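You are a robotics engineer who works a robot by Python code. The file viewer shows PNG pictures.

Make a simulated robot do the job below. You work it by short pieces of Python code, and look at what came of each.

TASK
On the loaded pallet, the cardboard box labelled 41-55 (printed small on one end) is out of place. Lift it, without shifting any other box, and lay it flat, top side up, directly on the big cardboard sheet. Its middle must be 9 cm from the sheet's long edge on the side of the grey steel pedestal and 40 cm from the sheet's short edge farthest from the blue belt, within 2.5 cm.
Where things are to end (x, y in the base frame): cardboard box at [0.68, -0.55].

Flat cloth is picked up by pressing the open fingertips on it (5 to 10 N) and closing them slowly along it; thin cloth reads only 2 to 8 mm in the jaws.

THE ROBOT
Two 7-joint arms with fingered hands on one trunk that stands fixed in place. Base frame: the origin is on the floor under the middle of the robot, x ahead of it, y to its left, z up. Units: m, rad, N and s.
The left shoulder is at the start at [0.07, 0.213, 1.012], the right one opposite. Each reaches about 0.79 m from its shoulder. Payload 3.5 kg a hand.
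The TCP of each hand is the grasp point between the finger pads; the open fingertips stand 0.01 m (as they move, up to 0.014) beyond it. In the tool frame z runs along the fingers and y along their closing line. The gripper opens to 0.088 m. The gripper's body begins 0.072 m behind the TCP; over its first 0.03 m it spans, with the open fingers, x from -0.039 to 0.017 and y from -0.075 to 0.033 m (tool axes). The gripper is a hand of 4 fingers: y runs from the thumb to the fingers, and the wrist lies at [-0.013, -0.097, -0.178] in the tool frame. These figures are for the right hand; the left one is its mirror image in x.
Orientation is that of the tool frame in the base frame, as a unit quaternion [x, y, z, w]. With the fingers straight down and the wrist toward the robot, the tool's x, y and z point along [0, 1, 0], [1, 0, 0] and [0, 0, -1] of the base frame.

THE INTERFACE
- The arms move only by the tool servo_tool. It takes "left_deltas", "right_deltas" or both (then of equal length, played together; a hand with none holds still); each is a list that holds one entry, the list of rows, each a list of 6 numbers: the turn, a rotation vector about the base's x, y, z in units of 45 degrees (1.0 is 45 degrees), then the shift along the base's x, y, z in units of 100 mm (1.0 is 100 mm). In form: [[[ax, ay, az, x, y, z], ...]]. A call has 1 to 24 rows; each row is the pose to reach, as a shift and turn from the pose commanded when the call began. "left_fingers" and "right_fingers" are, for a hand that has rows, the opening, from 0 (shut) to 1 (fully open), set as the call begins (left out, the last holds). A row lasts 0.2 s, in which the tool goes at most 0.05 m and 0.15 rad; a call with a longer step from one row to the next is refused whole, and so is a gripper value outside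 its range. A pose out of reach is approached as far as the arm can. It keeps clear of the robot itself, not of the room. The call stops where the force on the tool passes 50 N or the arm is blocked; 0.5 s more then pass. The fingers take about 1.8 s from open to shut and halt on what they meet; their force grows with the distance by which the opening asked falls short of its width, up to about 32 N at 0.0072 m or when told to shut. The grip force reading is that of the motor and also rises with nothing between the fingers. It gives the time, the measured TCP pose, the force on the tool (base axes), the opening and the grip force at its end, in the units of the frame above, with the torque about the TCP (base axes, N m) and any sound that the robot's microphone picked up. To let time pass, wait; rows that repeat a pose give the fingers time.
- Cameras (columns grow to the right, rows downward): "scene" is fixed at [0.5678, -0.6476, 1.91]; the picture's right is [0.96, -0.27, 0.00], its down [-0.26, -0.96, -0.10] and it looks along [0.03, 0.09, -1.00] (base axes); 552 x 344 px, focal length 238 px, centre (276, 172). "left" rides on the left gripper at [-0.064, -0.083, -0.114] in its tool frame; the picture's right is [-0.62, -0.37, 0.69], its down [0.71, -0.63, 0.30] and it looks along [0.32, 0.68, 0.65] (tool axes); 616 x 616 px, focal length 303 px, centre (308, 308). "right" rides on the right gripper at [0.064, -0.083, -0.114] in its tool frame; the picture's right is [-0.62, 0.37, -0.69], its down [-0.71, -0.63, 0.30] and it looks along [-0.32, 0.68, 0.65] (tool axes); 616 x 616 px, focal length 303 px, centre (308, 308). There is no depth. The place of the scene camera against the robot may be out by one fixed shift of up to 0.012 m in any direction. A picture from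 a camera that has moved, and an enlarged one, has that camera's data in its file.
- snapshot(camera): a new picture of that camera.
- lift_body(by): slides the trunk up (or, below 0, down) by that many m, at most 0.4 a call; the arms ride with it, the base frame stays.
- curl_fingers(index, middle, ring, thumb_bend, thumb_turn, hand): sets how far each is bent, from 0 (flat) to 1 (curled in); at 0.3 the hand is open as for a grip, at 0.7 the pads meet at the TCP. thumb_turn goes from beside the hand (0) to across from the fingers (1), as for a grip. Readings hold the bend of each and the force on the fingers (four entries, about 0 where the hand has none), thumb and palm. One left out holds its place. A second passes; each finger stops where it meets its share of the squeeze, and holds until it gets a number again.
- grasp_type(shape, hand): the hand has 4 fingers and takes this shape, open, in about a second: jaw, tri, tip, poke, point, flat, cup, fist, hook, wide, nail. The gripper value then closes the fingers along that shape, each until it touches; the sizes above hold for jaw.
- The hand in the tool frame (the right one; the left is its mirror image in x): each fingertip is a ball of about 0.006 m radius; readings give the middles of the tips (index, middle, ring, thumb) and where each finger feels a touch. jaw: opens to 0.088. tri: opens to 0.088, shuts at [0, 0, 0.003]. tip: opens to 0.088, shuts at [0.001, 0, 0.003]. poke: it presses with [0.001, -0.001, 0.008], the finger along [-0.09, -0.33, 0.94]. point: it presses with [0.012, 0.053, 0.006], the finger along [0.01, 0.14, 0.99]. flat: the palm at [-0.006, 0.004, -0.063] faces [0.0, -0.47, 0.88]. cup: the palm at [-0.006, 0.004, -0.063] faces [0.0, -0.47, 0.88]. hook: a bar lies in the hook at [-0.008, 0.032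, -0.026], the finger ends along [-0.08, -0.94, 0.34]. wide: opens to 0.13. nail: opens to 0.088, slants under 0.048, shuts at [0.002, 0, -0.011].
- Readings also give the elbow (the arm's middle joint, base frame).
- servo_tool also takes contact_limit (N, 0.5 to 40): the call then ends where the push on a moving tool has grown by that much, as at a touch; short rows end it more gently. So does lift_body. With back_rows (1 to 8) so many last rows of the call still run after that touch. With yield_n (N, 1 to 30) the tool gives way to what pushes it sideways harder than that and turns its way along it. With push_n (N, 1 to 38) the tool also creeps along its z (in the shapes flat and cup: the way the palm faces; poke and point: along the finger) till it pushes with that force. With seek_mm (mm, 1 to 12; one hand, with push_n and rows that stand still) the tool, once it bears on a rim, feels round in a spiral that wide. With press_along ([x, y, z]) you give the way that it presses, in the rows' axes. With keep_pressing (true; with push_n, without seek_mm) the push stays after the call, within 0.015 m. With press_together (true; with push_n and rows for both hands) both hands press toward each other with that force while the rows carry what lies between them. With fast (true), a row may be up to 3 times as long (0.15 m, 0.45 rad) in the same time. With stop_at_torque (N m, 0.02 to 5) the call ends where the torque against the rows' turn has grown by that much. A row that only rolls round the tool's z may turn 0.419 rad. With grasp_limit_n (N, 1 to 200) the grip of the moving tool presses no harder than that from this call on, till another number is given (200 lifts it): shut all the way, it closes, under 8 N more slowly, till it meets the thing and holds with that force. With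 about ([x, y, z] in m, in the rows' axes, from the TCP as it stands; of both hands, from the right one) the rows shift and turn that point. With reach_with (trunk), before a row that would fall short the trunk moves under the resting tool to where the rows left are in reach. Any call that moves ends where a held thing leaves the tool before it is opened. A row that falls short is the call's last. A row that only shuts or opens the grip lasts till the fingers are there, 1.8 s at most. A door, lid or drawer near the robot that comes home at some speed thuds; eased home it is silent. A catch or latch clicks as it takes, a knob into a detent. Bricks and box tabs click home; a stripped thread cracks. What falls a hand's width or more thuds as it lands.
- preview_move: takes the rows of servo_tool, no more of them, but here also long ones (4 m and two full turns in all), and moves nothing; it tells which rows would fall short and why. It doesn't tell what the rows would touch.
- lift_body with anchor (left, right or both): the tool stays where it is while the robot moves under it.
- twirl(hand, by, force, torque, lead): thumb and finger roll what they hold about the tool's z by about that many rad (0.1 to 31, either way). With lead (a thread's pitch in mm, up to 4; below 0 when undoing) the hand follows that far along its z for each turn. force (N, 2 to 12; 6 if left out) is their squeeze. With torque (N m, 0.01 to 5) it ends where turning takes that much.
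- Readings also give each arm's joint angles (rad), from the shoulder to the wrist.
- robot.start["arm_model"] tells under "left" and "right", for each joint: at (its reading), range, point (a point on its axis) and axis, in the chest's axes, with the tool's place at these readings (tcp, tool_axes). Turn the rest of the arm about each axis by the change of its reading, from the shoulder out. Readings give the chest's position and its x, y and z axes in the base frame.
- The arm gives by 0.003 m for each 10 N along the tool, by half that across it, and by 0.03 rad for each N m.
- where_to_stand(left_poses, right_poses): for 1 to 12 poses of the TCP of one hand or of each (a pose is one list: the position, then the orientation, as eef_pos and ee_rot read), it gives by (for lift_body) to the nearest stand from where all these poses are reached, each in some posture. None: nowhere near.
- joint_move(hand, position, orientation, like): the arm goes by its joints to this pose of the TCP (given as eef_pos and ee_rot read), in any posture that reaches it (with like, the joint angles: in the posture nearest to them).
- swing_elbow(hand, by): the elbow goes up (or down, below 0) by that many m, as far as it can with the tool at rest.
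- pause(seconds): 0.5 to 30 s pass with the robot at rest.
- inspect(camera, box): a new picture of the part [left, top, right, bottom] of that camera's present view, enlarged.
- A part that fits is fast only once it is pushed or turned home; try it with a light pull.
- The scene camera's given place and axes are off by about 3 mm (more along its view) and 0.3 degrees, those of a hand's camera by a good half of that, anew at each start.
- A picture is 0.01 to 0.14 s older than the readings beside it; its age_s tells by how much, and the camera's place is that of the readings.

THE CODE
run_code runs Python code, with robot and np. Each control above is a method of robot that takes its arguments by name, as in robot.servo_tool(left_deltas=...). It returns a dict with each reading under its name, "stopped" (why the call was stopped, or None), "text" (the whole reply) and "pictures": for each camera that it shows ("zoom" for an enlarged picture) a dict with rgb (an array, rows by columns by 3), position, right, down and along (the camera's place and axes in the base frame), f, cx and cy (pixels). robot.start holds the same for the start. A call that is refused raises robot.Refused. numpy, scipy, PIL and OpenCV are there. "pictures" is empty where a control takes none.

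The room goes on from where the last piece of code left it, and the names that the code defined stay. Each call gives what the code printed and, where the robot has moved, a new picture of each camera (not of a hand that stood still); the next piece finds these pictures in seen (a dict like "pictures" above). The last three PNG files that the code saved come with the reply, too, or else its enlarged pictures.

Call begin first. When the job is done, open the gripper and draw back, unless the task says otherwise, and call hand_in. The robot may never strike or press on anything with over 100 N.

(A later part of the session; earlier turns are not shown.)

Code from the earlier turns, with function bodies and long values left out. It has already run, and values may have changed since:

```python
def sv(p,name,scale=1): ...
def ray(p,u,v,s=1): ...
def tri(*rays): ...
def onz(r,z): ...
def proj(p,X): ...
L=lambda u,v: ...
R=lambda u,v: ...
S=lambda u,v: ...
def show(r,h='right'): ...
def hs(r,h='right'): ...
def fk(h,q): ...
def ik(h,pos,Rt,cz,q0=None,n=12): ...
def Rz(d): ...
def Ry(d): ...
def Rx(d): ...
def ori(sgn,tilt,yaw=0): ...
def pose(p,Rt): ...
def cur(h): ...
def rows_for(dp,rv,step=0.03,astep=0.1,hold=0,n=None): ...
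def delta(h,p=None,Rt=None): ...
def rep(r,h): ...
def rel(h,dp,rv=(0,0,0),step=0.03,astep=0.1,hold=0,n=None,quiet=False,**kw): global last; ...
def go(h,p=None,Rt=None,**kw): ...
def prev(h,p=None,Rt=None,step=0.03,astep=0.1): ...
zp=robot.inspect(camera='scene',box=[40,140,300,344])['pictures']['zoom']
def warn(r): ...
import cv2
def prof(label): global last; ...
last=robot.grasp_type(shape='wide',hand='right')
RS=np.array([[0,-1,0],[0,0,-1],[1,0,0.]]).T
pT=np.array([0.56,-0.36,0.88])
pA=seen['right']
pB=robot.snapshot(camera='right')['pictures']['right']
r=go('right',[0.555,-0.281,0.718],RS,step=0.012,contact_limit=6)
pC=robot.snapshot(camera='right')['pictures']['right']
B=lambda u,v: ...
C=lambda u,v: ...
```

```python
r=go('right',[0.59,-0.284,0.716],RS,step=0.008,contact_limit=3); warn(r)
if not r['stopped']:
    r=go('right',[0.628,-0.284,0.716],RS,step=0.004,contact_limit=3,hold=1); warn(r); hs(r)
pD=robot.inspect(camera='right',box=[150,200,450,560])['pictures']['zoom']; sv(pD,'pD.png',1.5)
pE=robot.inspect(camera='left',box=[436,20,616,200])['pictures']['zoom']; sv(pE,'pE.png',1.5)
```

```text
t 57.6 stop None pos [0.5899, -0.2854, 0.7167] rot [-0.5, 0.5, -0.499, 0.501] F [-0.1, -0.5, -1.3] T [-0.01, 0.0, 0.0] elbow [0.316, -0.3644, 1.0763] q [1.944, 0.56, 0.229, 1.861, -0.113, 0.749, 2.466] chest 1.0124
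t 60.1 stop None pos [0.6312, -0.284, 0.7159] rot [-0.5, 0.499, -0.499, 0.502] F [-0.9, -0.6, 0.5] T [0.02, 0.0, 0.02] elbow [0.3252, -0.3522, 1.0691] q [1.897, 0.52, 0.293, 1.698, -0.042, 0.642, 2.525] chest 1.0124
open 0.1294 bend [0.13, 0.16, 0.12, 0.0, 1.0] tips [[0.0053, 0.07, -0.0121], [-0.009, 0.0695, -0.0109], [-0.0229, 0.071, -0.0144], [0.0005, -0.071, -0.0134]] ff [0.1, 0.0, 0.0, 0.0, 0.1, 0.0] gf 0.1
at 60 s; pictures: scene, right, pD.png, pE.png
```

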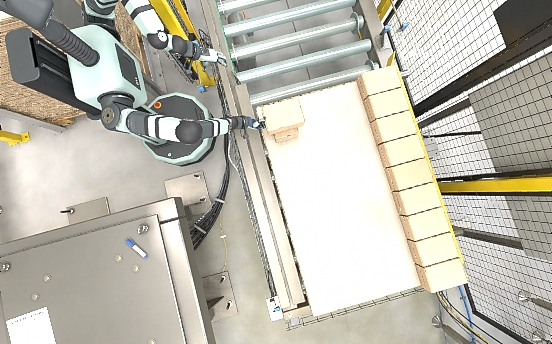

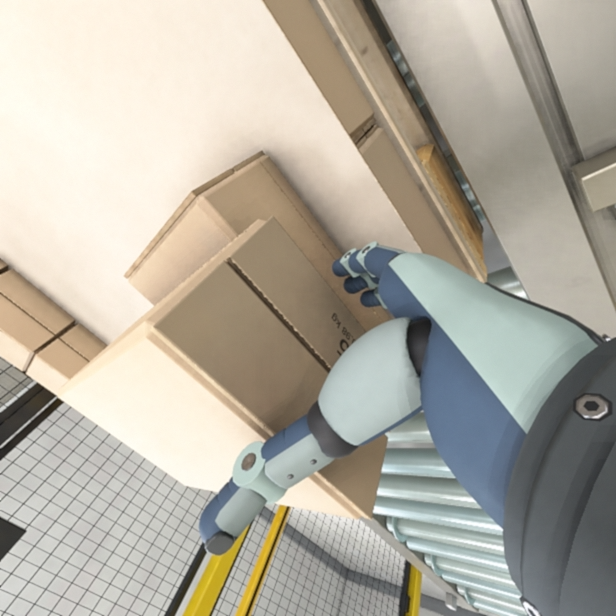

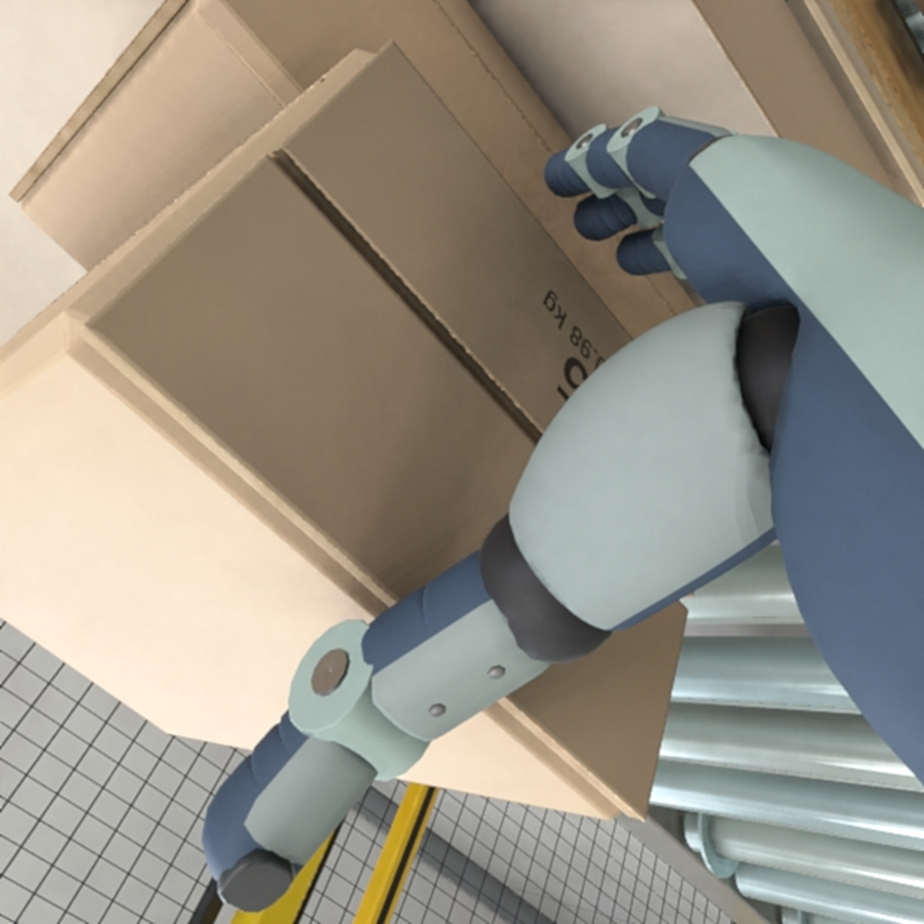

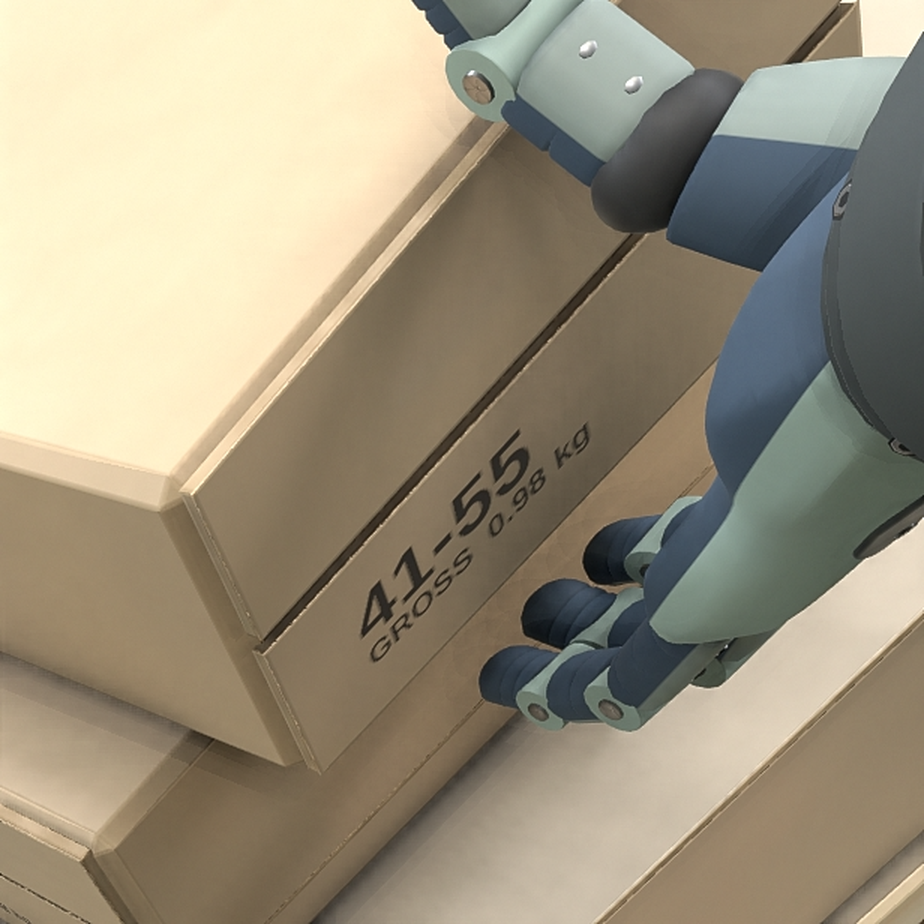

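```python
def tips():
    p0,R0=cur('right'); return p0+np.array(last['right_fingertips'])@R0.T
T=tips(); print(T.round(4))
print('pD',[(proj(pD,t)*1.5).round() for t in T]); print('pE',[(proj(pE,t)*1.5).round() for t in T])
D=lambda u,v:ray(pD,u,v,1.5); E=lambda u,v:ray(pE,u,v,1.5)
print('idx',tri(D(566,175),E(606,553)),'mid',tri(D(596,218),E(550,612)),'ring',tri(D(637,255),E(507,677)))
print('flap top-left',tri(D(643,820),E(190,495)))
print('flap seam left',tri(D(688,610),E(262,648)))
print('flap seam right',tri(D(280,152),E(848,3)))
print('flap bot right',tri(D(392,42),C(312,430),B(456,473)))
print('flap top right',tri(D(88,326),C(143,575),B(364,594)))
for n,(u,v) in dict(botleft=(320,773)).items(): print(n,[onz(E(u,v),z) for z in (0.672,0.675,0.678)])
print('botright',[onz(D(392,42),z) for z in (0.672,0.675,0.678)])
print('lower top edge',[onz(D(205,0),z) for z in (0.672,0.675)],[onz(D(300,88),z) for z in (0.672,0.675)],[onz(E(105,855),z) for z in (0.672,0.675)])
```

```text
[[ 0.6193 -0.2892  0.6459]
 [ 0.6204 -0.2749  0.6464]
 [ 0.6169 -0.261   0.6449]
 [ 0.6177 -0.2847  0.7869]]
pD [array([571., 184.]), array([600., 229.]), array([643., 261.]), array([269., 833.])]
pE [array([624., 551.]), array([559., 609.]), array([519., 676.]), array([465., -62.])]
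idx (array([ 0.6234, -0.29  ,  0.6418]), array([0.0015, 0.0015])) mid (array([ 0.6234, -0.2759,  0.6421]), array([0.0011, 0.0011])) ring (array([ 0.6201, -0.2613,  0.6419]), array([0.0008, 0.0008]))
flap top-left (array([ 0.6156, -0.2175,  0.7557]), array([0.0003, 0.0003]))
flap seam left (array([ 0.6151, -0.2172,  0.715 ]), array([0.0001, 0.0001]))
flap seam right (array([ 0.6177, -0.3425,  0.7111]), array([0.0008, 0.0008]))
flap bot right (array([ 0.6142, -0.3434,  0.6739]), array([0.001 , 0.0005, 0.0014]))
flap top right (array([ 0.6234, -0.3433,  0.7524]), array([0.0009, 0.0007, 0.001 ]))
botleft [array([ 0.6168, -0.218 ,  0.672 ]), array([ 0.6145, -0.2168,  0.675 ]), array([ 0.6122, -0.2156,  0.678 ])]
botright [array([ 0.6145, -0.343 ,  0.672 ]), array([ 0.6122, -0.3431,  0.675 ]), array([ 0.6098, -0.3433,  0.678 ])]
lower top edge [array([ 0.6461, -0.3734,  0.672 ]), array([ 0.643 , -0.3728,  0.675 ])] [array([ 0.6421, -0.3477,  0.672 ]), array([ 0.6391, -0.3477,  0.675 ])] [array([ 0.6456, -0.1851,  0.672 ]), array([ 0.643 , -0.1842,  0.675 ])]
at 60 s; pictures: none, as the robot has not moved
```

```python
r=rel('right',[0,0,0.0005],hold=4,right_fingers=0.74); hs(r); warn(r)
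last=robot.pause(seconds=0.5); hs(last); print(tips().round(4))
pE=robot.inspect(camera='left',box=[436,0,616,180])['pictures']['zoom']; sv(pE,'pE.png',1.5)
```

```text
t 63.0 stop stopped in row 5 (right hand): the held thing left the tool; the commanded pose is now the measured one pos [0.6309, -0.284, 0.7168] rot [-0.499, 0.5, -0.5, 0.502] F [-1.3, -1.3, -2.7] T [0.03, -0.01, -0.02] elbow [0.3252, -0.3522, 1.0691] q [1.897, 0.52, 0.295, 1.702, -0.042, 0.646, 2.525] chest 1.0124
open 0.0925 bend [0.23, 0.27, 0.27, 0.38, 0.97] tips [[0.0044, 0.0559, -0.0008], [-0.0085, 0.0542, 0.0014], [-0.0227, 0.0547, -0.0012], [-0.0004, -0.054, -0.0009]] ff [2.8, 0.1, 0.0, 0.0, 0.0, 0.0] gf 0.1
!! ['stopped in row 5 (right hand): the held thing left the tool; the commanded pose is now the measured one']
open 0.0982 bend [0.28, 0.27, 0.27, 0.18, 0.97] tips [[0.005, 0.0552, -0.0015], [-0.0085, 0.0542, 0.0014], [-0.0227, 0.0547, -0.0012], [-0.0004, -0.054, -0.0009]] ff [0.0, 0.1, 0.1, 0.1, 0.0, 0.1] gf 0.1
[[ 0.6295 -0.2885  0.6622]
 [ 0.6324 -0.275   0.6632]
 [ 0.6298 -0.2608  0.6627]
 [ 0.6297 -0.2833  0.7714]]
at 63 s; pictures: scene, right, pE.png
```

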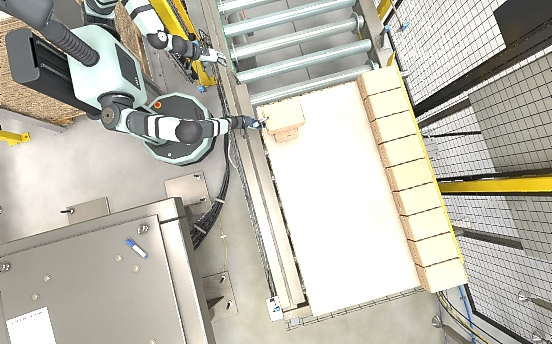

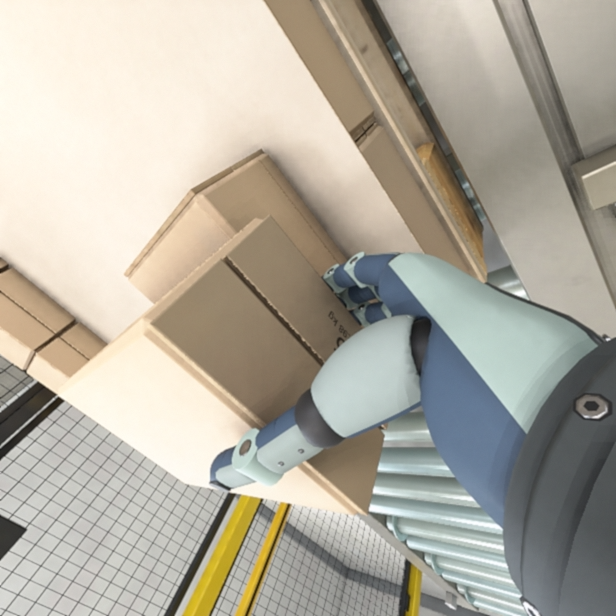

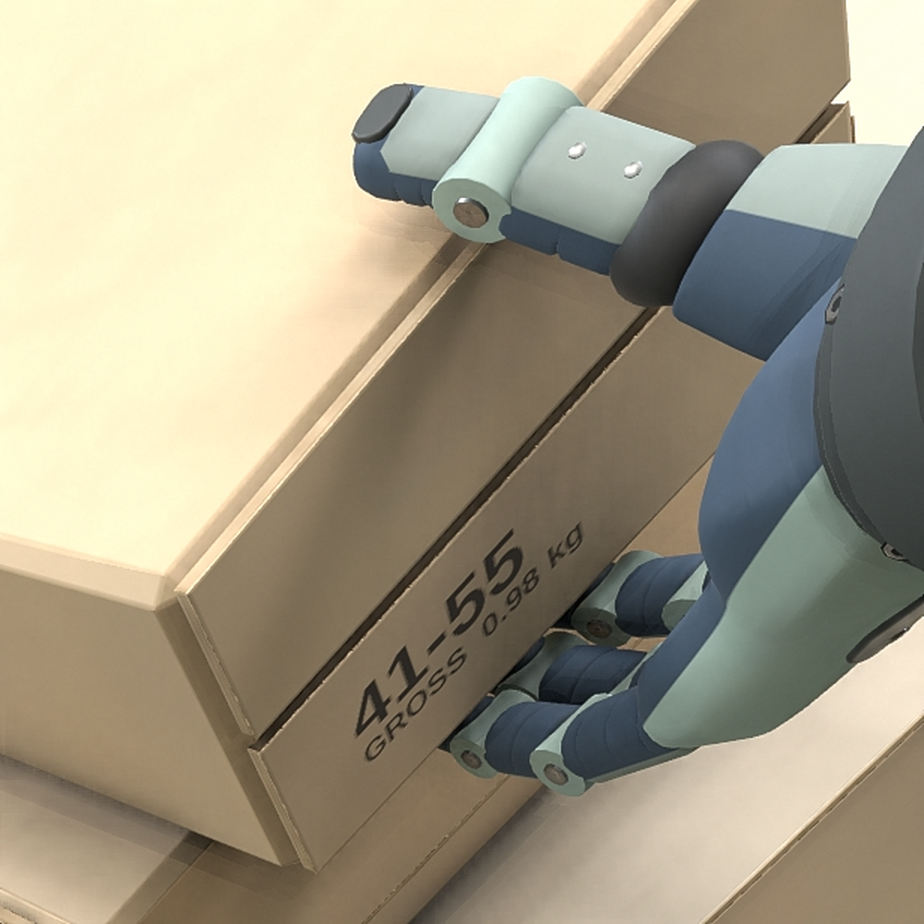

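```python
r=rel('right',[0.0015,0,-0.001],n=2,hold=1); hs(r); warn(r)
r=rel('right',[0,0,0],hold=5,right_fingers=0.0); hs(r); warn(r)
last=robot.pause(seconds=0.8); hs(last); rep(last,'right'); print(tips().round(4)); print([l for l in last['text'].split('\n') if 'right' in l and ('touch' in l or 'feel' in l)])
pE=robot.inspect(camera='left',box=[436,0,616,180])['pictures']['zoom']; sv(pE,'pE.png',1.5)
```

```text
t 64.3 stop None pos [0.6298, -0.2835, 0.7135] rot [-0.5, 0.499, -0.499, 0.501] F [0.0, 0.1, 0.4] T [0.02, 0.0, 0.0] elbow [0.3256, -0.352, 1.069] q [1.89, 0.518, 0.297, 1.695, -0.042, 0.642, 2.525] chest 1.0124
open 0.0951 bend [0.28, 0.27, 0.27, 0.18, 0.97] tips [[0.0049, 0.0541, -0.0005], [-0.0085, 0.0542, 0.0014], [-0.0227, 0.0547, -0.0012], [-0.0003, -0.0555, -0.0015]] ff [0.0, 0.0, 0.0, 0.0, 0.5, 0.0] gf 0.1
t 66.0 stop None pos [0.6306, -0.2844, 0.7152] rot [0.5, -0.497, 0.502, -0.501] F [-1.4, -0.6, 1.7] T [-0.12, -0.18, -0.06] elbow [0.3256, -0.352, 1.069] q [1.89, 0.517, 0.295, 1.695, -0.042, 0.649, 2.524] chest 1.0124
open 0.074 bend [0.34, 0.35, 0.35, 0.39, 0.98] tips [[0.0055, 0.0456, 0.0017], [-0.0092, 0.0449, 0.003], [-0.0235, 0.0451, 0.0], [-0.0007, -0.046, 0.0022]] ff [24.6, 14.6, 7.5, 0.0, 45.6, 0.1] gf 32.5
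open 0.073 bend [0.35, 0.36, 0.36, 0.38, 0.98] tips [[0.0049, 0.0451, 0.0028], [-0.0097, 0.0439, 0.0034], [-0.0231, 0.0446, 0.0], [-0.0007, -0.046, 0.0022]] ff [25.1, 15.8, 7.4, 0.1, 47.2, 0.0] gf 32.0
t 66.8 stop None pos [0.6304, -0.2846, 0.7137] rot [0.5, -0.498, 0.501, -0.5] F [-0.8, -0.8, 0.2] T [-0.14, -0.11, -0.1] elbow [0.3256, -0.352, 1.069] q [1.89, 0.517, 0.297, 1.696, -0.04, 0.649, 2.525] chest 1.0124
[[ 0.6333 -0.2896  0.6686]
 [ 0.6339 -0.275   0.6698]
 [ 0.6305 -0.2616  0.669 ]
 [ 0.6325 -0.2838  0.7597]]
['right_touch: [[0.0054, 0.0412, -0.0142], [-0.0091, 0.0413, 0.0031], [-0.0227, 0.0408, 0.0], [0.0003, -0.0422, -0.0143]]']
at 67 s; pictures: scene, right, pE.png
```

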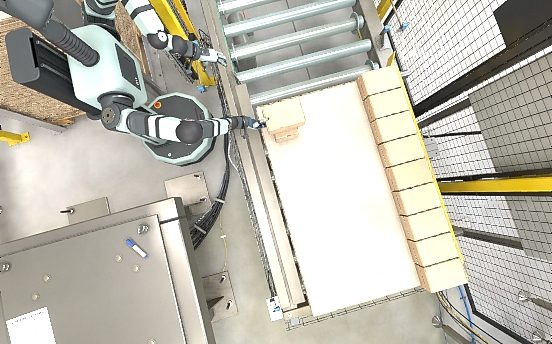

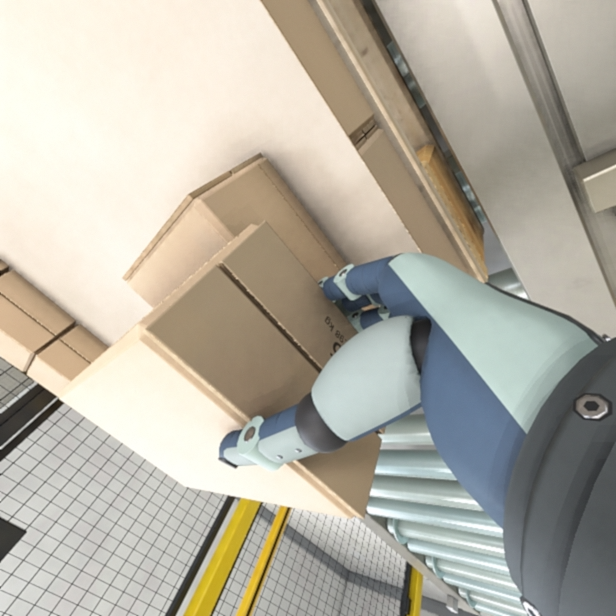

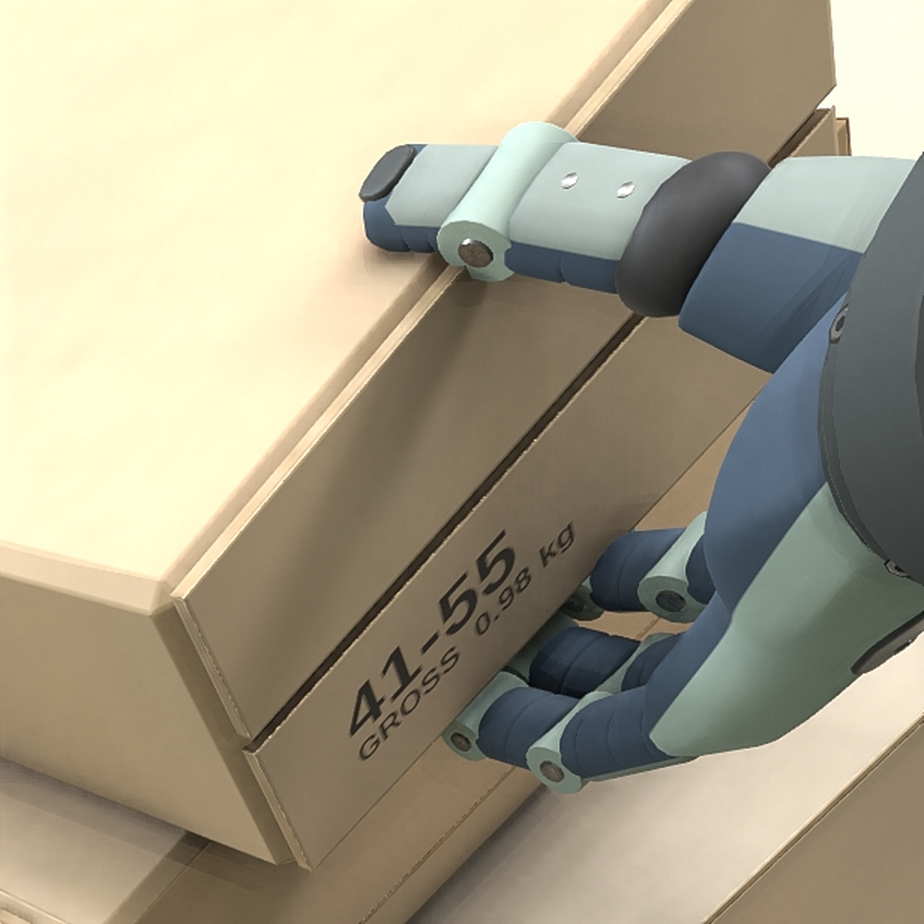

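```python
def touch(): print(last.get('right_touch'))
r=rel('right',[0,0,0.012],n=6,hold=2); hs(r); warn(r); touch()
pE=robot.inspect(camera='left',box=[346,0,616,270])['pictures']['zoom']; sv(pE,'pE.png',1.5)
```

```text
t 68.5 stop None pos [0.6316, -0.2835, 0.7232] rot [0.506, -0.506, 0.494, -0.494] F [-0.5, -1.5, -9.4] T [-0.04, 0.8, 0.0] elbow [0.3222, -0.3565, 1.0802] q [1.937, 0.527, 0.304, 1.723, 0.012, 0.611, 2.545] chest 1.0123
open 0.0739 bend [0.33, 0.34, 0.35, 0.38, 0.98] tips [[0.0064, 0.0467, 0.0018], [-0.0098, 0.045, 0.0031], [-0.0233, 0.0455, 0.0004], [-0.0007, -0.0445, 0.002]] ff [25.2, 15.9, 7.8, 0.1, 39.4, 0.0] gf 32.3
[[0.0076, 0.042, -0.0147], [-0.0089, 0.0418, 0.0031], [-0.0228, 0.0418, -0.0001], [-0.0003, -0.0417, -0.0115]]
at 69 s; pictures: scene, right, pE.png
```

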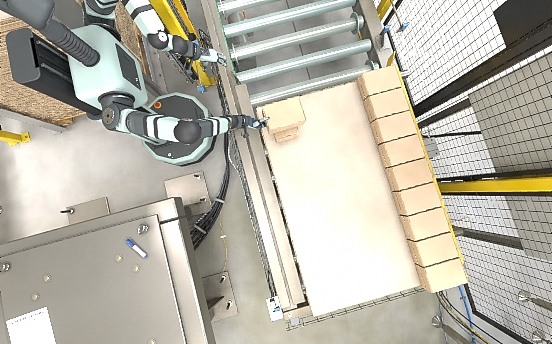

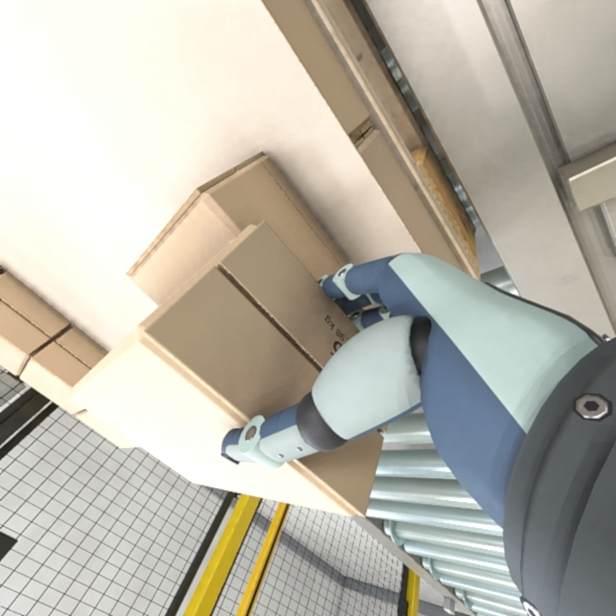

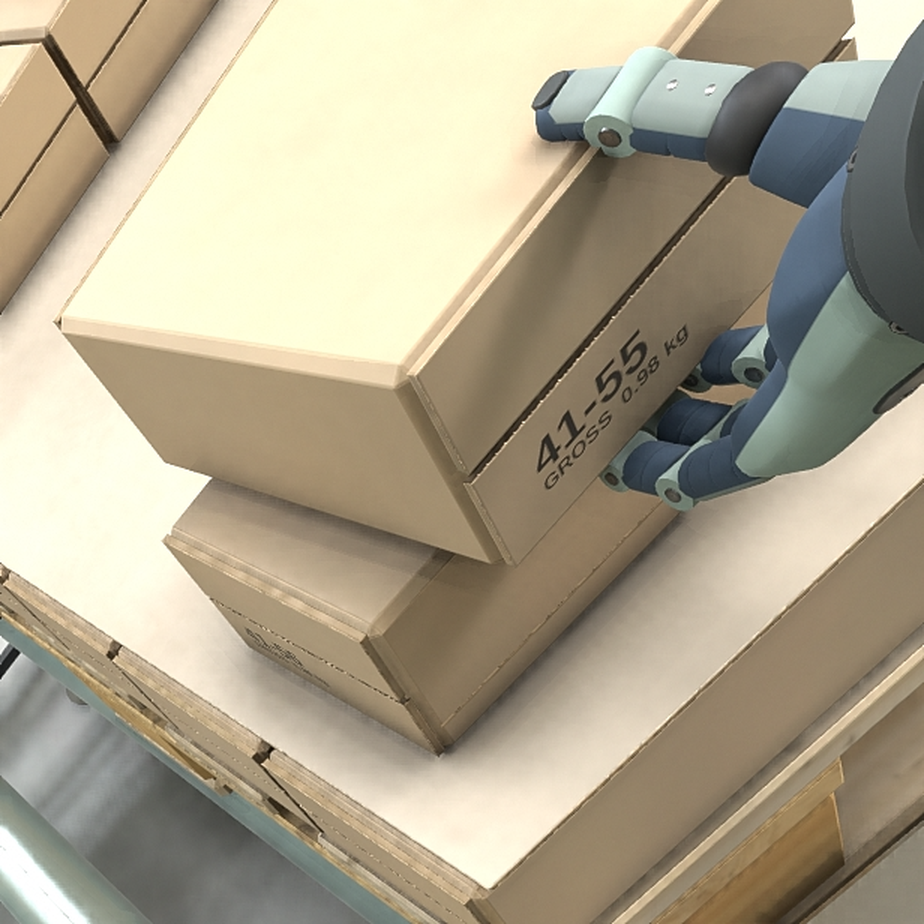

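```python
g0=seen['right']['rgb'].copy()
last=robot.pause(seconds=3); rep(last,'right'); hs(last); touch()
g1=robot.snapshot(camera='right')['pictures']['right']['rgb']
def flow(a,b,pts):
    a=cv2.cvtColor(a.astype('uint8'),cv2.COLOR_RGB2GRAY); b=cv2.cvtColor(b.astype('uint8'),cv2.COLOR_RGB2GRAY)
    p=np.array(pts,'float32').reshape(-1,1,2); q,s,e=cv2.calcOpticalFlowPyrLK(a,b,p,None,winSize=(21,21),maxLevel=2)
    return (q-p).reshape(-1,2).round(2).tolist()
BP=[(218,266),(143,329),(262,223),(330,325),(364,515),(192,483)]
print(flow(g0,g1,BP))
```

```text
t 71.5 stop None pos [0.6317, -0.2834, 0.7236] rot [0.506, -0.504, 0.494, -0.496] F [-0.2, 0.0, -8.6] T [-0.1, 0.68, 0.01] elbow [0.3222, -0.3565, 1.0802] q [1.936, 0.525, 0.304, 1.721, 0.009, 0.614, 2.543] chest 1.0123
open 0.077 bend [0.33, 0.34, 0.34, 0.41, 0.98] tips [[0.0053, 0.0483, 0.002], [-0.009, 0.0461, 0.0038], [-0.0234, 0.046, 0.0], [-0.0004, -0.0459, 0.0014]] ff [28.1, 17.7, 7.8, 0.1, 43.2, 0.1] gf 31.9
[[0.0064, 0.0417, -0.0145], [-0.0091, 0.0433, 0.0035], [-0.0227, 0.0432, 0.0001], [0.0013, -0.0409, -0.013]]
[[-0.07999999821186066, -2.309999942779541], [-1.0, -2.6600000858306885], [-0.4000000059604645, -0.5299999713897705], [-0.4399999976158142, -0.5199999809265137], [-1.5800000429153442, -1.2999999523162842], [1.0800000429153442, -2.390000104904175]]
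at 72 s; pictures: scene, right
```

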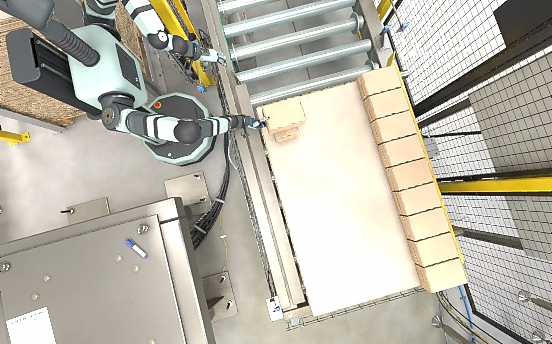

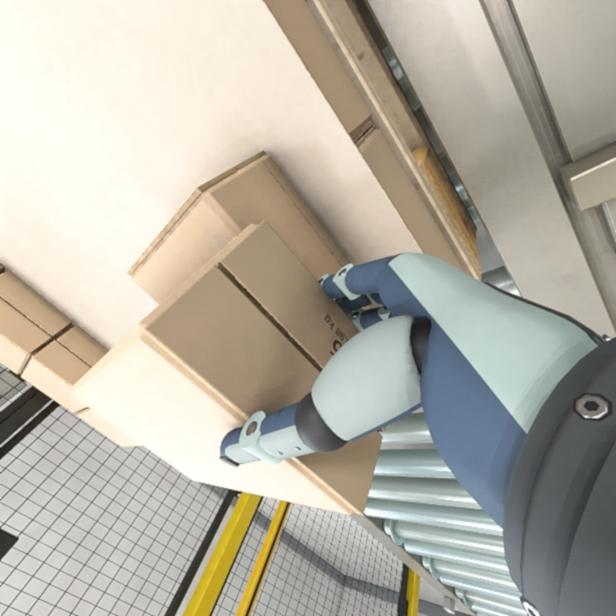

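```python
r=rel('right',[0,0,0.008],rv=[0,-np.radians(2),0],n=5,hold=1); hs(r); warn(r); touch()
gs=[robot.snapshot(camera='right')['pictures']['right']['rgb']]
for i in range(3):
    last=robot.pause(seconds=1); print(last['time'],last['right_wrist_force'],last['right_ft_torque']); hs(last); touch()
    gs.append(robot.snapshot(camera='right')['pictures']['right']['rgb'])
    print(np.round(flow(g0,gs[-1],BP),1).tolist())
print(np.round(flow(g0,gs[0],BP),1).tolist())
pE=robot.inspect(camera='left',box=[346,0,616,270])['pictures']['zoom']; sv(pE,'pE.png',1.5)
```

```text
t 72.9 stop None pos [0.6317, -0.2845, 0.7325] rot [-0.499, 0.496, -0.502, 0.502] F [-0.4, 0.0, -10.0] T [-0.03, 0.83, -0.04] elbow [0.3218, -0.3552, 1.0822] q [1.946, 0.532, 0.298, 1.738, -0.014, 0.648, 2.524] chest 1.0123
open 0.0737 bend [0.33, 0.34, 0.35, 0.38, 0.98] tips [[0.0037, 0.046, 0.0017], [-0.0099, 0.0451, 0.0039], [-0.0227, 0.0451, 0.0006], [0.0001, -0.0442, 0.0021]] ff [25.4, 16.1, 7.1, 0.1, 39.2, 0.1] gf 32.2
[[0.0054, 0.0418, -0.0146], [-0.0098, 0.042, 0.0043], [-0.0227, 0.0418, 0.0012], [-0.0003, -0.0417, -0.0123]]
73.9 [-1.0, -0.3, -9.5] [-0.05, 0.79, -0.04]
open 0.0739 bend [0.34, 0.34, 0.34, 0.38, 0.99] tips [[0.0046, 0.0472, 0.0023], [-0.0088, 0.0452, 0.0038], [-0.0232, 0.0465, 0.0008], [-0.002, -0.0443, 0.0016]] ff [23.4, 16.0, 8.3, 0.0, 38.5, 0.1] gf 31.9
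[[0.0065, 0.0419, -0.0148], [-0.0085, 0.0418, 0.0041], [-0.0223, 0.0421, 0.0015], [-0.001, -0.0421, -0.0118]]
[[1.2, 1.2], [0.1, 2.5], [0.5, 0.6], [0.0, 1.1], [1.4, -8.5], [1.4, -1.4]]
74.9 [0.3, -0.5, -9.1] [-0.06, 0.79, 0.03]
open 0.0743 bend [0.33, 0.34, 0.34, 0.39, 0.98] tips [[0.0045, 0.0484, 0.0023], [-0.0088, 0.0452, 0.0038], [-0.0231, 0.0448, 0.0017], [-0.0004, -0.0442, 0.0016]] ff [25.2, 16.6, 7.4, 0.0, 39.5, 0.0] gf 31.7
[[0.0059, 0.0416, -0.0143], [-0.0079, 0.0416, 0.0039], [-0.0225, 0.0414, 0.001], [-0.0002, -0.0415, -0.0122]]
[[3.3, -1.8], [2.5, -3.5], [3.5, -0.9], [0.2, 1.0], [1.2, -8.7], [1.3, -1.4]]
75.9 [-0.6, -0.9, -8.7] [-0.05, 0.79, 0.0]
open 0.0743 bend [0.33, 0.34, 0.34, 0.39, 0.98] tips [[0.0045, 0.0472, 0.0016], [-0.0088, 0.0452, 0.0038], [-0.0231, 0.0448, 0.0017], [-0.0008, -0.0439, 0.002]] ff [24.1, 16.5, 8.0, 0.0, 38.7, 0.0] gf 31.4
[[0.0065, 0.0417, -0.0154], [-0.0094, 0.042, 0.0044], [-0.0225, 0.0422, 0.0014], [-0.0002, -0.0417, -0.0109]]
[[2.7, -1.4], [1.0, -2.8], [2.9, -0.6], [0.0, 1.3], [1.3, -8.6], [1.6, -1.9]]
[[4.6, -2.8], [2.9, -5.6], [5.2, -1.4], [0.5, 1.8], [1.2, -8.6], [1.1, -1.0]]
at 76 s; pictures: scene, right, pE.png
```

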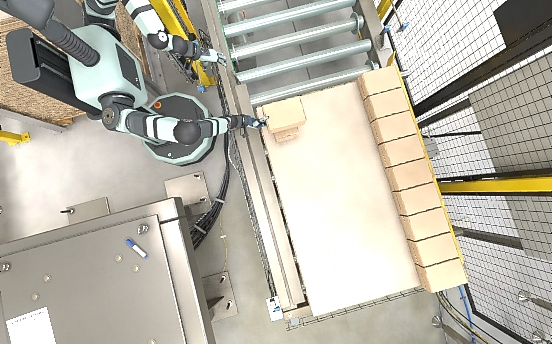

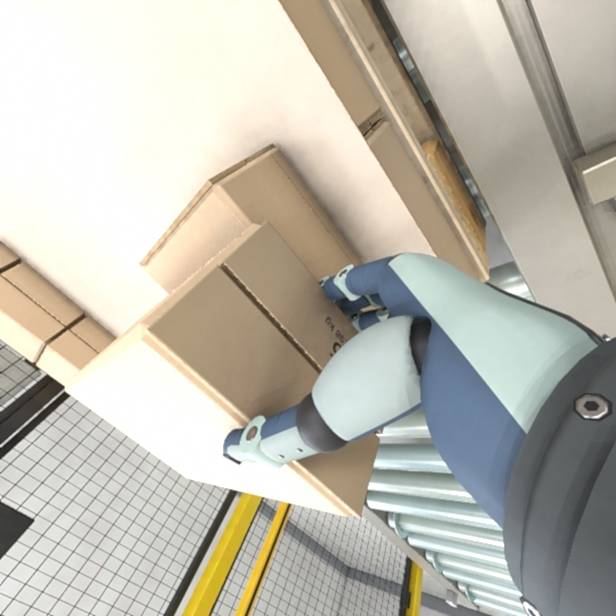

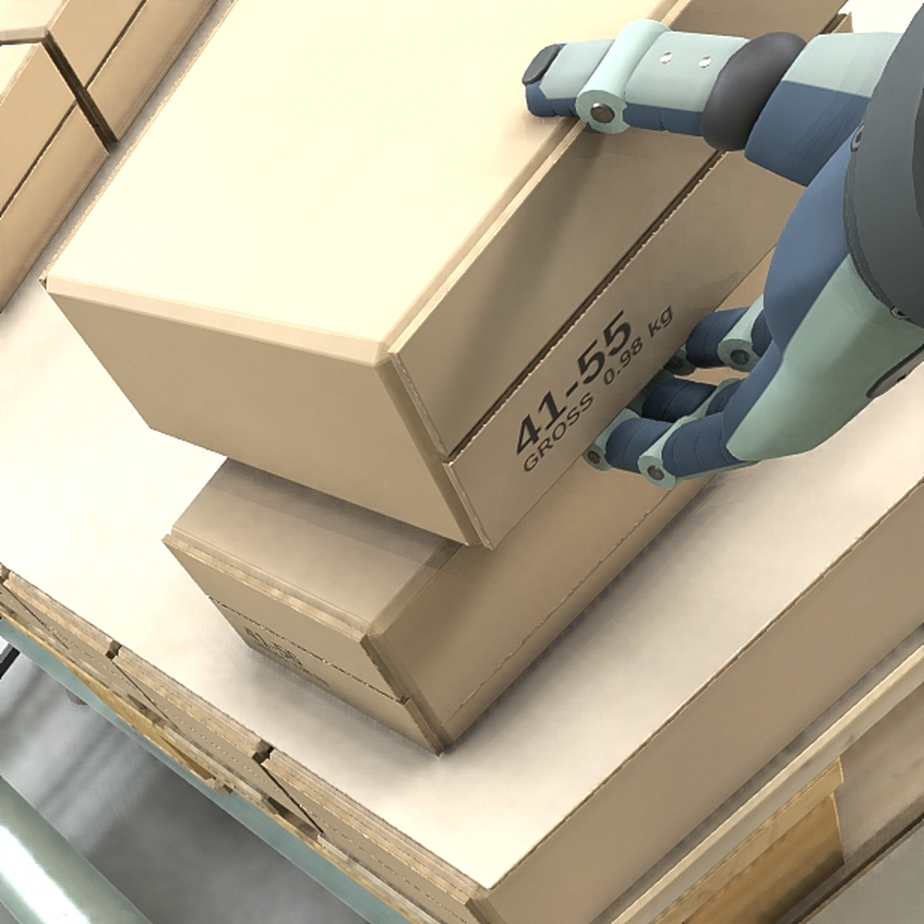

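```python
def ease(h,dp,rv=(0,0,0),n=20,preview=False,**kw):
    global last
    dp=np.array(dp,float); rv=np.array(rv,float)
    rows=[]
    for i in range(1,n+1):
        s=(1-np.cos(np.pi*i/n))/2
        rows.append(list(map(float,np.r_[rv*s/(np.pi/4),dp*s/0.1])))
    if preview:
        t=robot.preview_move(**{h+'_deltas':[rows]})['text']; print(t); return t
    last=robot.servo_tool(**{h+'_deltas':[rows]},**kw); rep(last,h); return last
t=ease('right',np.array([0.572,-0.5555,0.625])-cur('right')[0],n=20,preview=True)
if t.startswith('every row'):
    r=ease('right',[0,0,0.018],n=5); hs(r); touch()
    if not warn(r):
        r=ease('right',np.array([0.572,-0.5555,0.745])-cur('right')[0],n=22); hs(r); warn(r); touch()
```

```text
every row is in reach
right fingertips at the last pose, as now bent (base frame): [[0.576, -0.559, 0.58], [0.578, -0.546, 0.583], [0.575, -0.532, 0.582], [0.572, -0.554, 0.671]]
t 78.0 stop None pos [0.6316, -0.2821, 0.7541] rot [-0.493, 0.492, -0.506, 0.509] F [0.5, 0.6, -9.7] T [-0.04, 0.78, 0.0] elbow [0.3135, -0.3617, 1.0956] q [2.005, 0.552, 0.3, 1.782, 0.003, 0.651, 2.52] chest 1.0123
open 0.0739 bend [0.34, 0.34, 0.34, 0.38, 0.99] tips [[0.0048, 0.0465, 0.002], [-0.0088, 0.0452, 0.0038], [-0.0231, 0.0461, 0.0002], [-0.0008, -0.0439, 0.002]] ff [22.8, 16.3, 7.3, 0.0, 36.4, 0.0] gf 32.1
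[[0.0058, 0.0411, -0.0159], [-0.0087, 0.0426, 0.0038], [-0.0226, 0.0419, 0.0013], [-0.0013, -0.042, -0.0108]]
t 83.5 stop None pos [0.5708, -0.5565, 0.7444] rot [-0.491, 0.489, -0.508, 0.511] F [0.1, 0.8, -9.6] T [-0.04, 0.77, 0.0] elbow [0.2172, -0.4651, 1.0574] q [2.047, 1.019, -0.131, 1.349, -0.539, 0.059, 2.18] chest 1.0141
open 0.0779 bend [0.33, 0.34, 0.34, 0.42, 0.97] tips [[0.0033, 0.0482, 0.0019], [-0.0098, 0.0456, 0.0033], [-0.0231, 0.0461, 0.0002], [0.0001, -0.0451, 0.0026]] ff [24.6, 18.4, 7.4, 0.0, 38.6, 0.0] gf 31.6
[[0.0062, 0.0418, -0.0143], [-0.0084, 0.0434, 0.0041], [-0.0222, 0.0435, 0.0008], [0.0012, -0.041, -0.0081]]
at 84 s; pictures: scene, right
```

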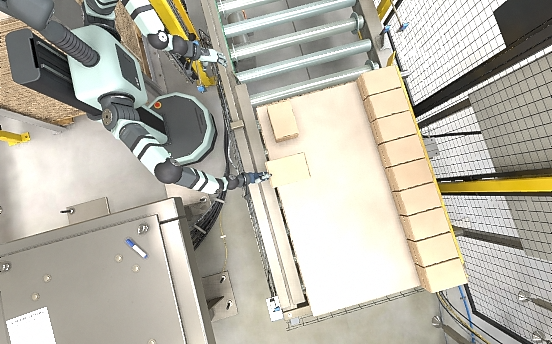

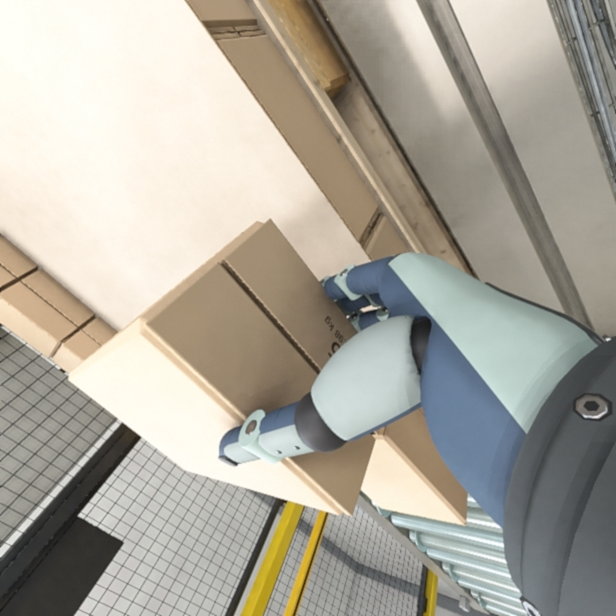

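```python
r=ease('right',np.array([0.569,-0.5555,0.655])-cur('right')[0],n=11); hs(r); warn(r); touch()
pF=robot.snapshot(camera='right')['pictures']['right']; sv(pF,'pF.png',1.6); print(tips().round(4))
```

```text
t 85.9 stop None pos [0.5729, -0.5568, 0.6545] rot [-0.491, 0.49, -0.509, 0.51] F [0.0, 0.3, -10.3] T [-0.04, 0.8, 0.0] elbow [0.2413, -0.4533, 0.9753] q [1.513, 0.963, 0.159, 1.047, -0.663, 0.11, 2.271] chest 1.0141
open 0.0781 bend [0.33, 0.33, 0.33, 0.42, 0.99] tips [[0.0046, 0.0481, 0.0018], [-0.0093, 0.0462, 0.004], [-0.0231, 0.0475, 0.0008], [-0.0017, -0.0451, 0.0014]] ff [24.2, 18.6, 7.5, 0.1, 38.7, 0.0] gf 32.5
[[0.0061, 0.0419, -0.0152], [-0.0091, 0.0442, 0.0042], [-0.023, 0.0429, 0.0011], [-0.0013, -0.0411, -0.0091]]
[[ 0.5765 -0.5614  0.6065]
 [ 0.5786 -0.5475  0.6085]
 [ 0.5755 -0.5337  0.6071]
 [ 0.5726 -0.5551  0.6996]]
at 86 s; pictures: scene, right, pF.png
```

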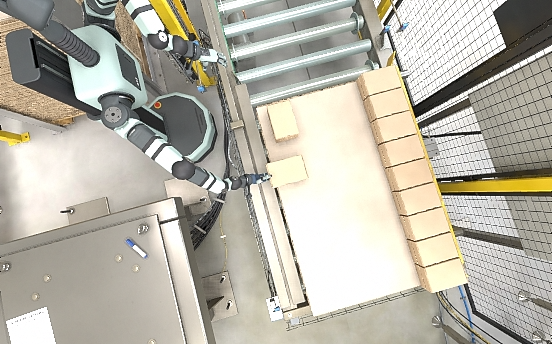

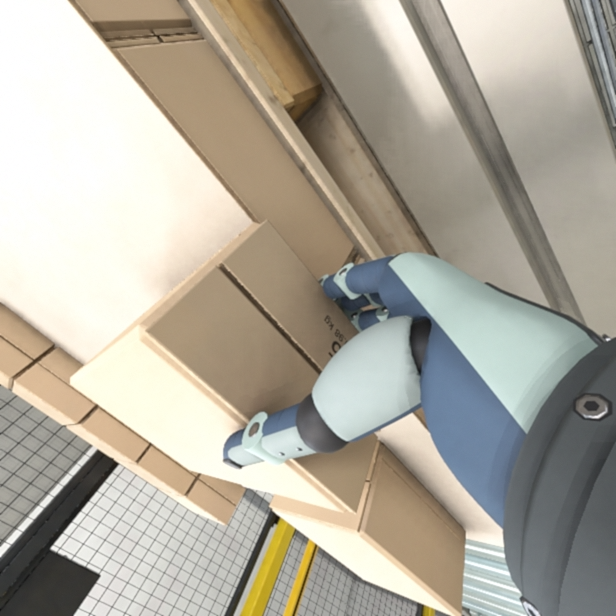

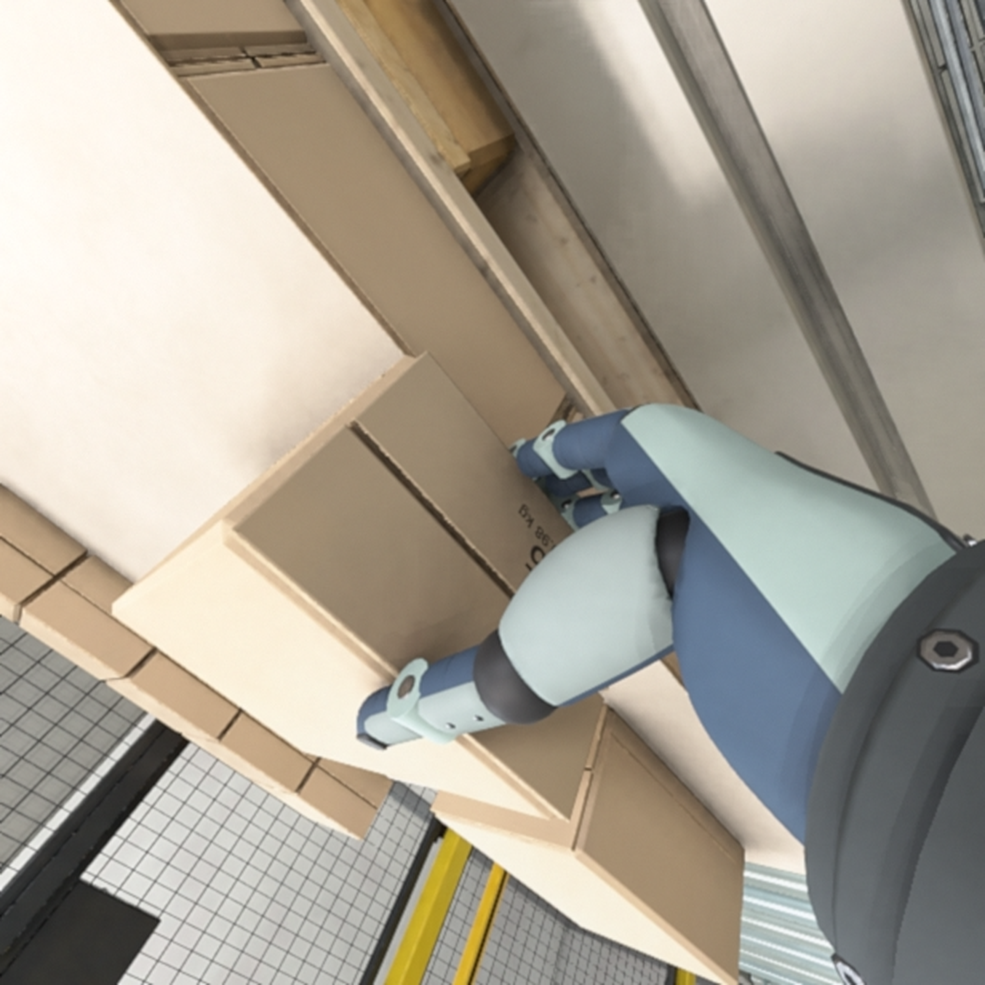

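```python
r=rel('right',[-0.005,0.001,-0.006],n=3); warn(r)
r=rel('right',[0,0,-0.022],n=11,contact_limit=4); warn(r); hs(r); touch(); print(tips().round(4))
```

```text
t 86.7 stop None pos [0.5659, -0.556, 0.6483] rot [-0.49, 0.49, -0.509, 0.51] F [-0.4, -0.3, -9.5] T [-0.03, 0.84, 0.0] elbow [0.2395, -0.4538, 0.9753] q [1.491, 0.967, 0.166, 1.052, -0.677, 0.124, 2.264] chest 1.0141
t 89.5 stop stopped in row 11 (right hand): the force on the tool changed by as much as was asked; the commanded pose now lies on the row's line, as far along as the tool got pos [0.564, -0.554, 0.6312] rot [0.487, -0.486, 0.514, -0.513] F [-1.6, 0.6, -6.8] T [-0.19, 0.45, -0.03] elbow [0.2388, -0.4485, 0.9481] q [1.36, 0.939, 0.23, 0.955, -0.71, 0.145, 2.299] chest 1.0116
!! ["stopped in row 11 (right hand): the force on the tool changed by as much as was asked; the commanded pose now lies on the row's line, as far along as the tool got"]
open 0.078 bend [0.33, 0.33, 0.33, 0.42, 0.98] tips [[0.0046, 0.0481, 0.0018], [-0.0093, 0.0462, 0.004], [-0.0233, 0.0463, 0.0005], [-0.0009, -0.0456, 0.0014]] ff [22.5, 17.8, 7.8, 0.0, 40.6, 0.1] gf 32.4
[[0.0071, 0.0419, -0.0139], [-0.0094, 0.043, 0.0042], [-0.0225, 0.0431, 0.0031], [-0.0004, -0.0405, -0.0101]]
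[[ 0.5684 -0.5587  0.5833]
 [ 0.5705 -0.5448  0.5853]
 [ 0.567  -0.5308  0.5849]
 [ 0.5629 -0.553   0.6768]]
at 90 s; pictures: scene, right
```

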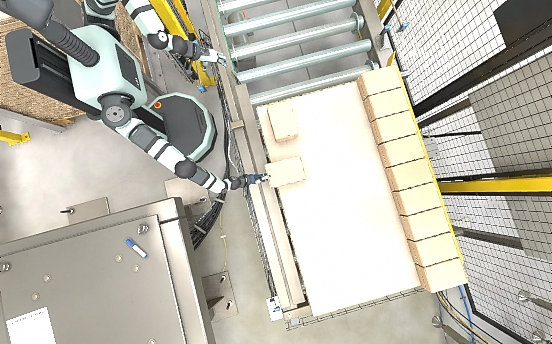

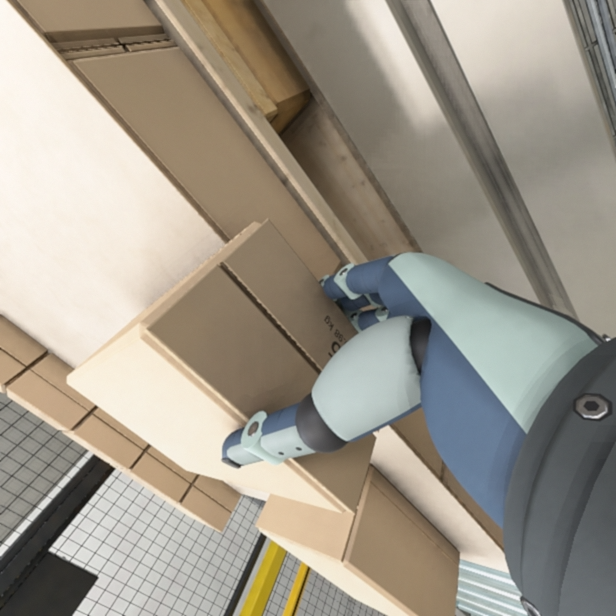

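```python
for i in range(4):
    r=rel('right',[0.0005,0,-0.0013],rv=[0,np.radians(0.2),0],n=1,hold=2); warn(r)
    if r['right_wrist_force'][2]>-2.0: break
hs(r); touch()
```

```text
t 90.2 stop None pos [0.5645, -0.5553, 0.6313] rot [0.487, -0.488, 0.512, -0.512] F [-1.8, -0.5, -1.4] T [-0.18, 0.3, -0.03] elbow [0.2388, -0.4485, 0.9481] q [1.358, 0.935, 0.232, 0.946, -0.703, 0.138, 2.309] chest 1.013
open 0.078 bend [0.33, 0.33, 0.33, 0.42, 0.98] tips [[0.0048, 0.0475, 0.0016], [-0.0093, 0.0462, 0.004], [-0.0233, 0.0463, 0.0005], [-0.0009, -0.0456, 0.0014]] ff [21.4, 17.0, 7.5, 0.0, 43.3, 0.0] gf 32.0
[[0.0065, 0.0424, -0.0138], [-0.009, 0.043, 0.0036], [-0.0226, 0.043, 0.0022], [-0.0007, -0.0408, -0.0103]]
at 90 s; pictures: scene, right
```

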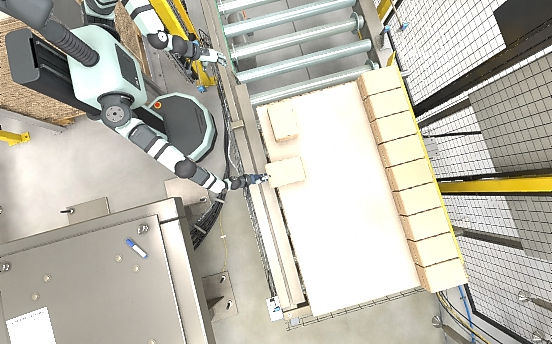

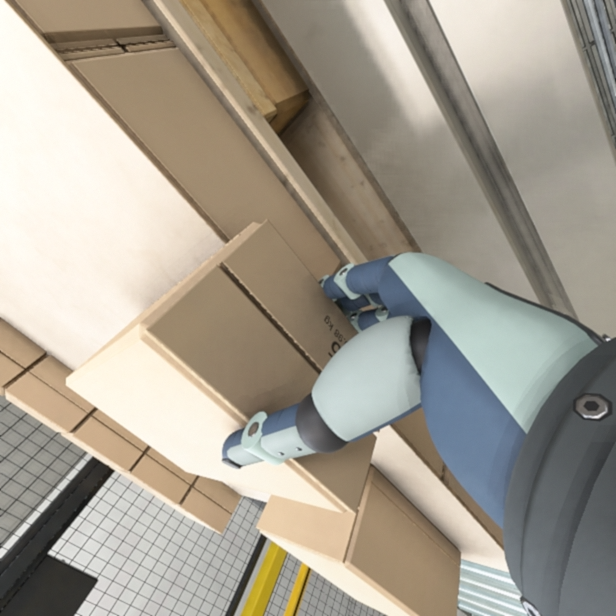

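```python
r=rel('right',[0,0,0],hold=5,right_fingers=0.92); hs(r); warn(r); touch()
if max(r['right_finger forces'])<1.0:
    r=rel('right',[-0.05,0,0.003],step=0.008); warn(r); hs(r)
pG=robot.snapshot(camera='right')['pictures']['right']; sv(pG,'pG.png',1.6)
zs=robot.inspect(camera='scene',box=[244,140,336,198])['pictures']['zoom']; sv(zs,'zs.png',2)
```

```text
t 94.0 stop None pos [0.5657, -0.5561, 0.6287] rot [0.492, -0.492, 0.509, -0.507] F [0.4, -0.7, 0.0] T [0.0, -0.02, 0.0] elbow [0.2408, -0.4454, 0.9507] q [1.367, 0.935, 0.229, 0.948, -0.688, 0.122, 2.311] chest 1.0129
open 0.1199 bend [0.18, 0.19, 0.17, 0.0, 1.0] tips [[0.005, 0.0649, -0.0082], [-0.0094, 0.0656, -0.0071], [-0.0231, 0.0658, -0.01], [0.0006, -0.0657, -0.0087]] ff [0.1, 0.1, 0.0, 0.1, 0.0, 0.1] gf 0.1
None
t 95.7 stop None pos [0.5141, -0.5563, 0.6302] rot [0.492, -0.491, 0.509, -0.508] F [0.3, 0.0, 0.5] T [0.02, 0.01, 0.02] elbow [0.2182, -0.4668, 0.9686] q [1.464, 1.044, 0.134, 1.161, -0.766, 0.178, 2.157] chest 1.0129
open 0.1199 bend [0.18, 0.19, 0.17, 0.0, 1.0] tips [[0.005, 0.0649, -0.0082], [-0.0094, 0.0656, -0.0071], [-0.0231, 0.0658, -0.01], [0.0006, -0.0657, -0.0087]] ff [0.0, 0.0, 0.0, 0.1, 0.1, 0.0] gf 0.0
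at 96 s; pictures: scene, right, pG.png, zs.png
```

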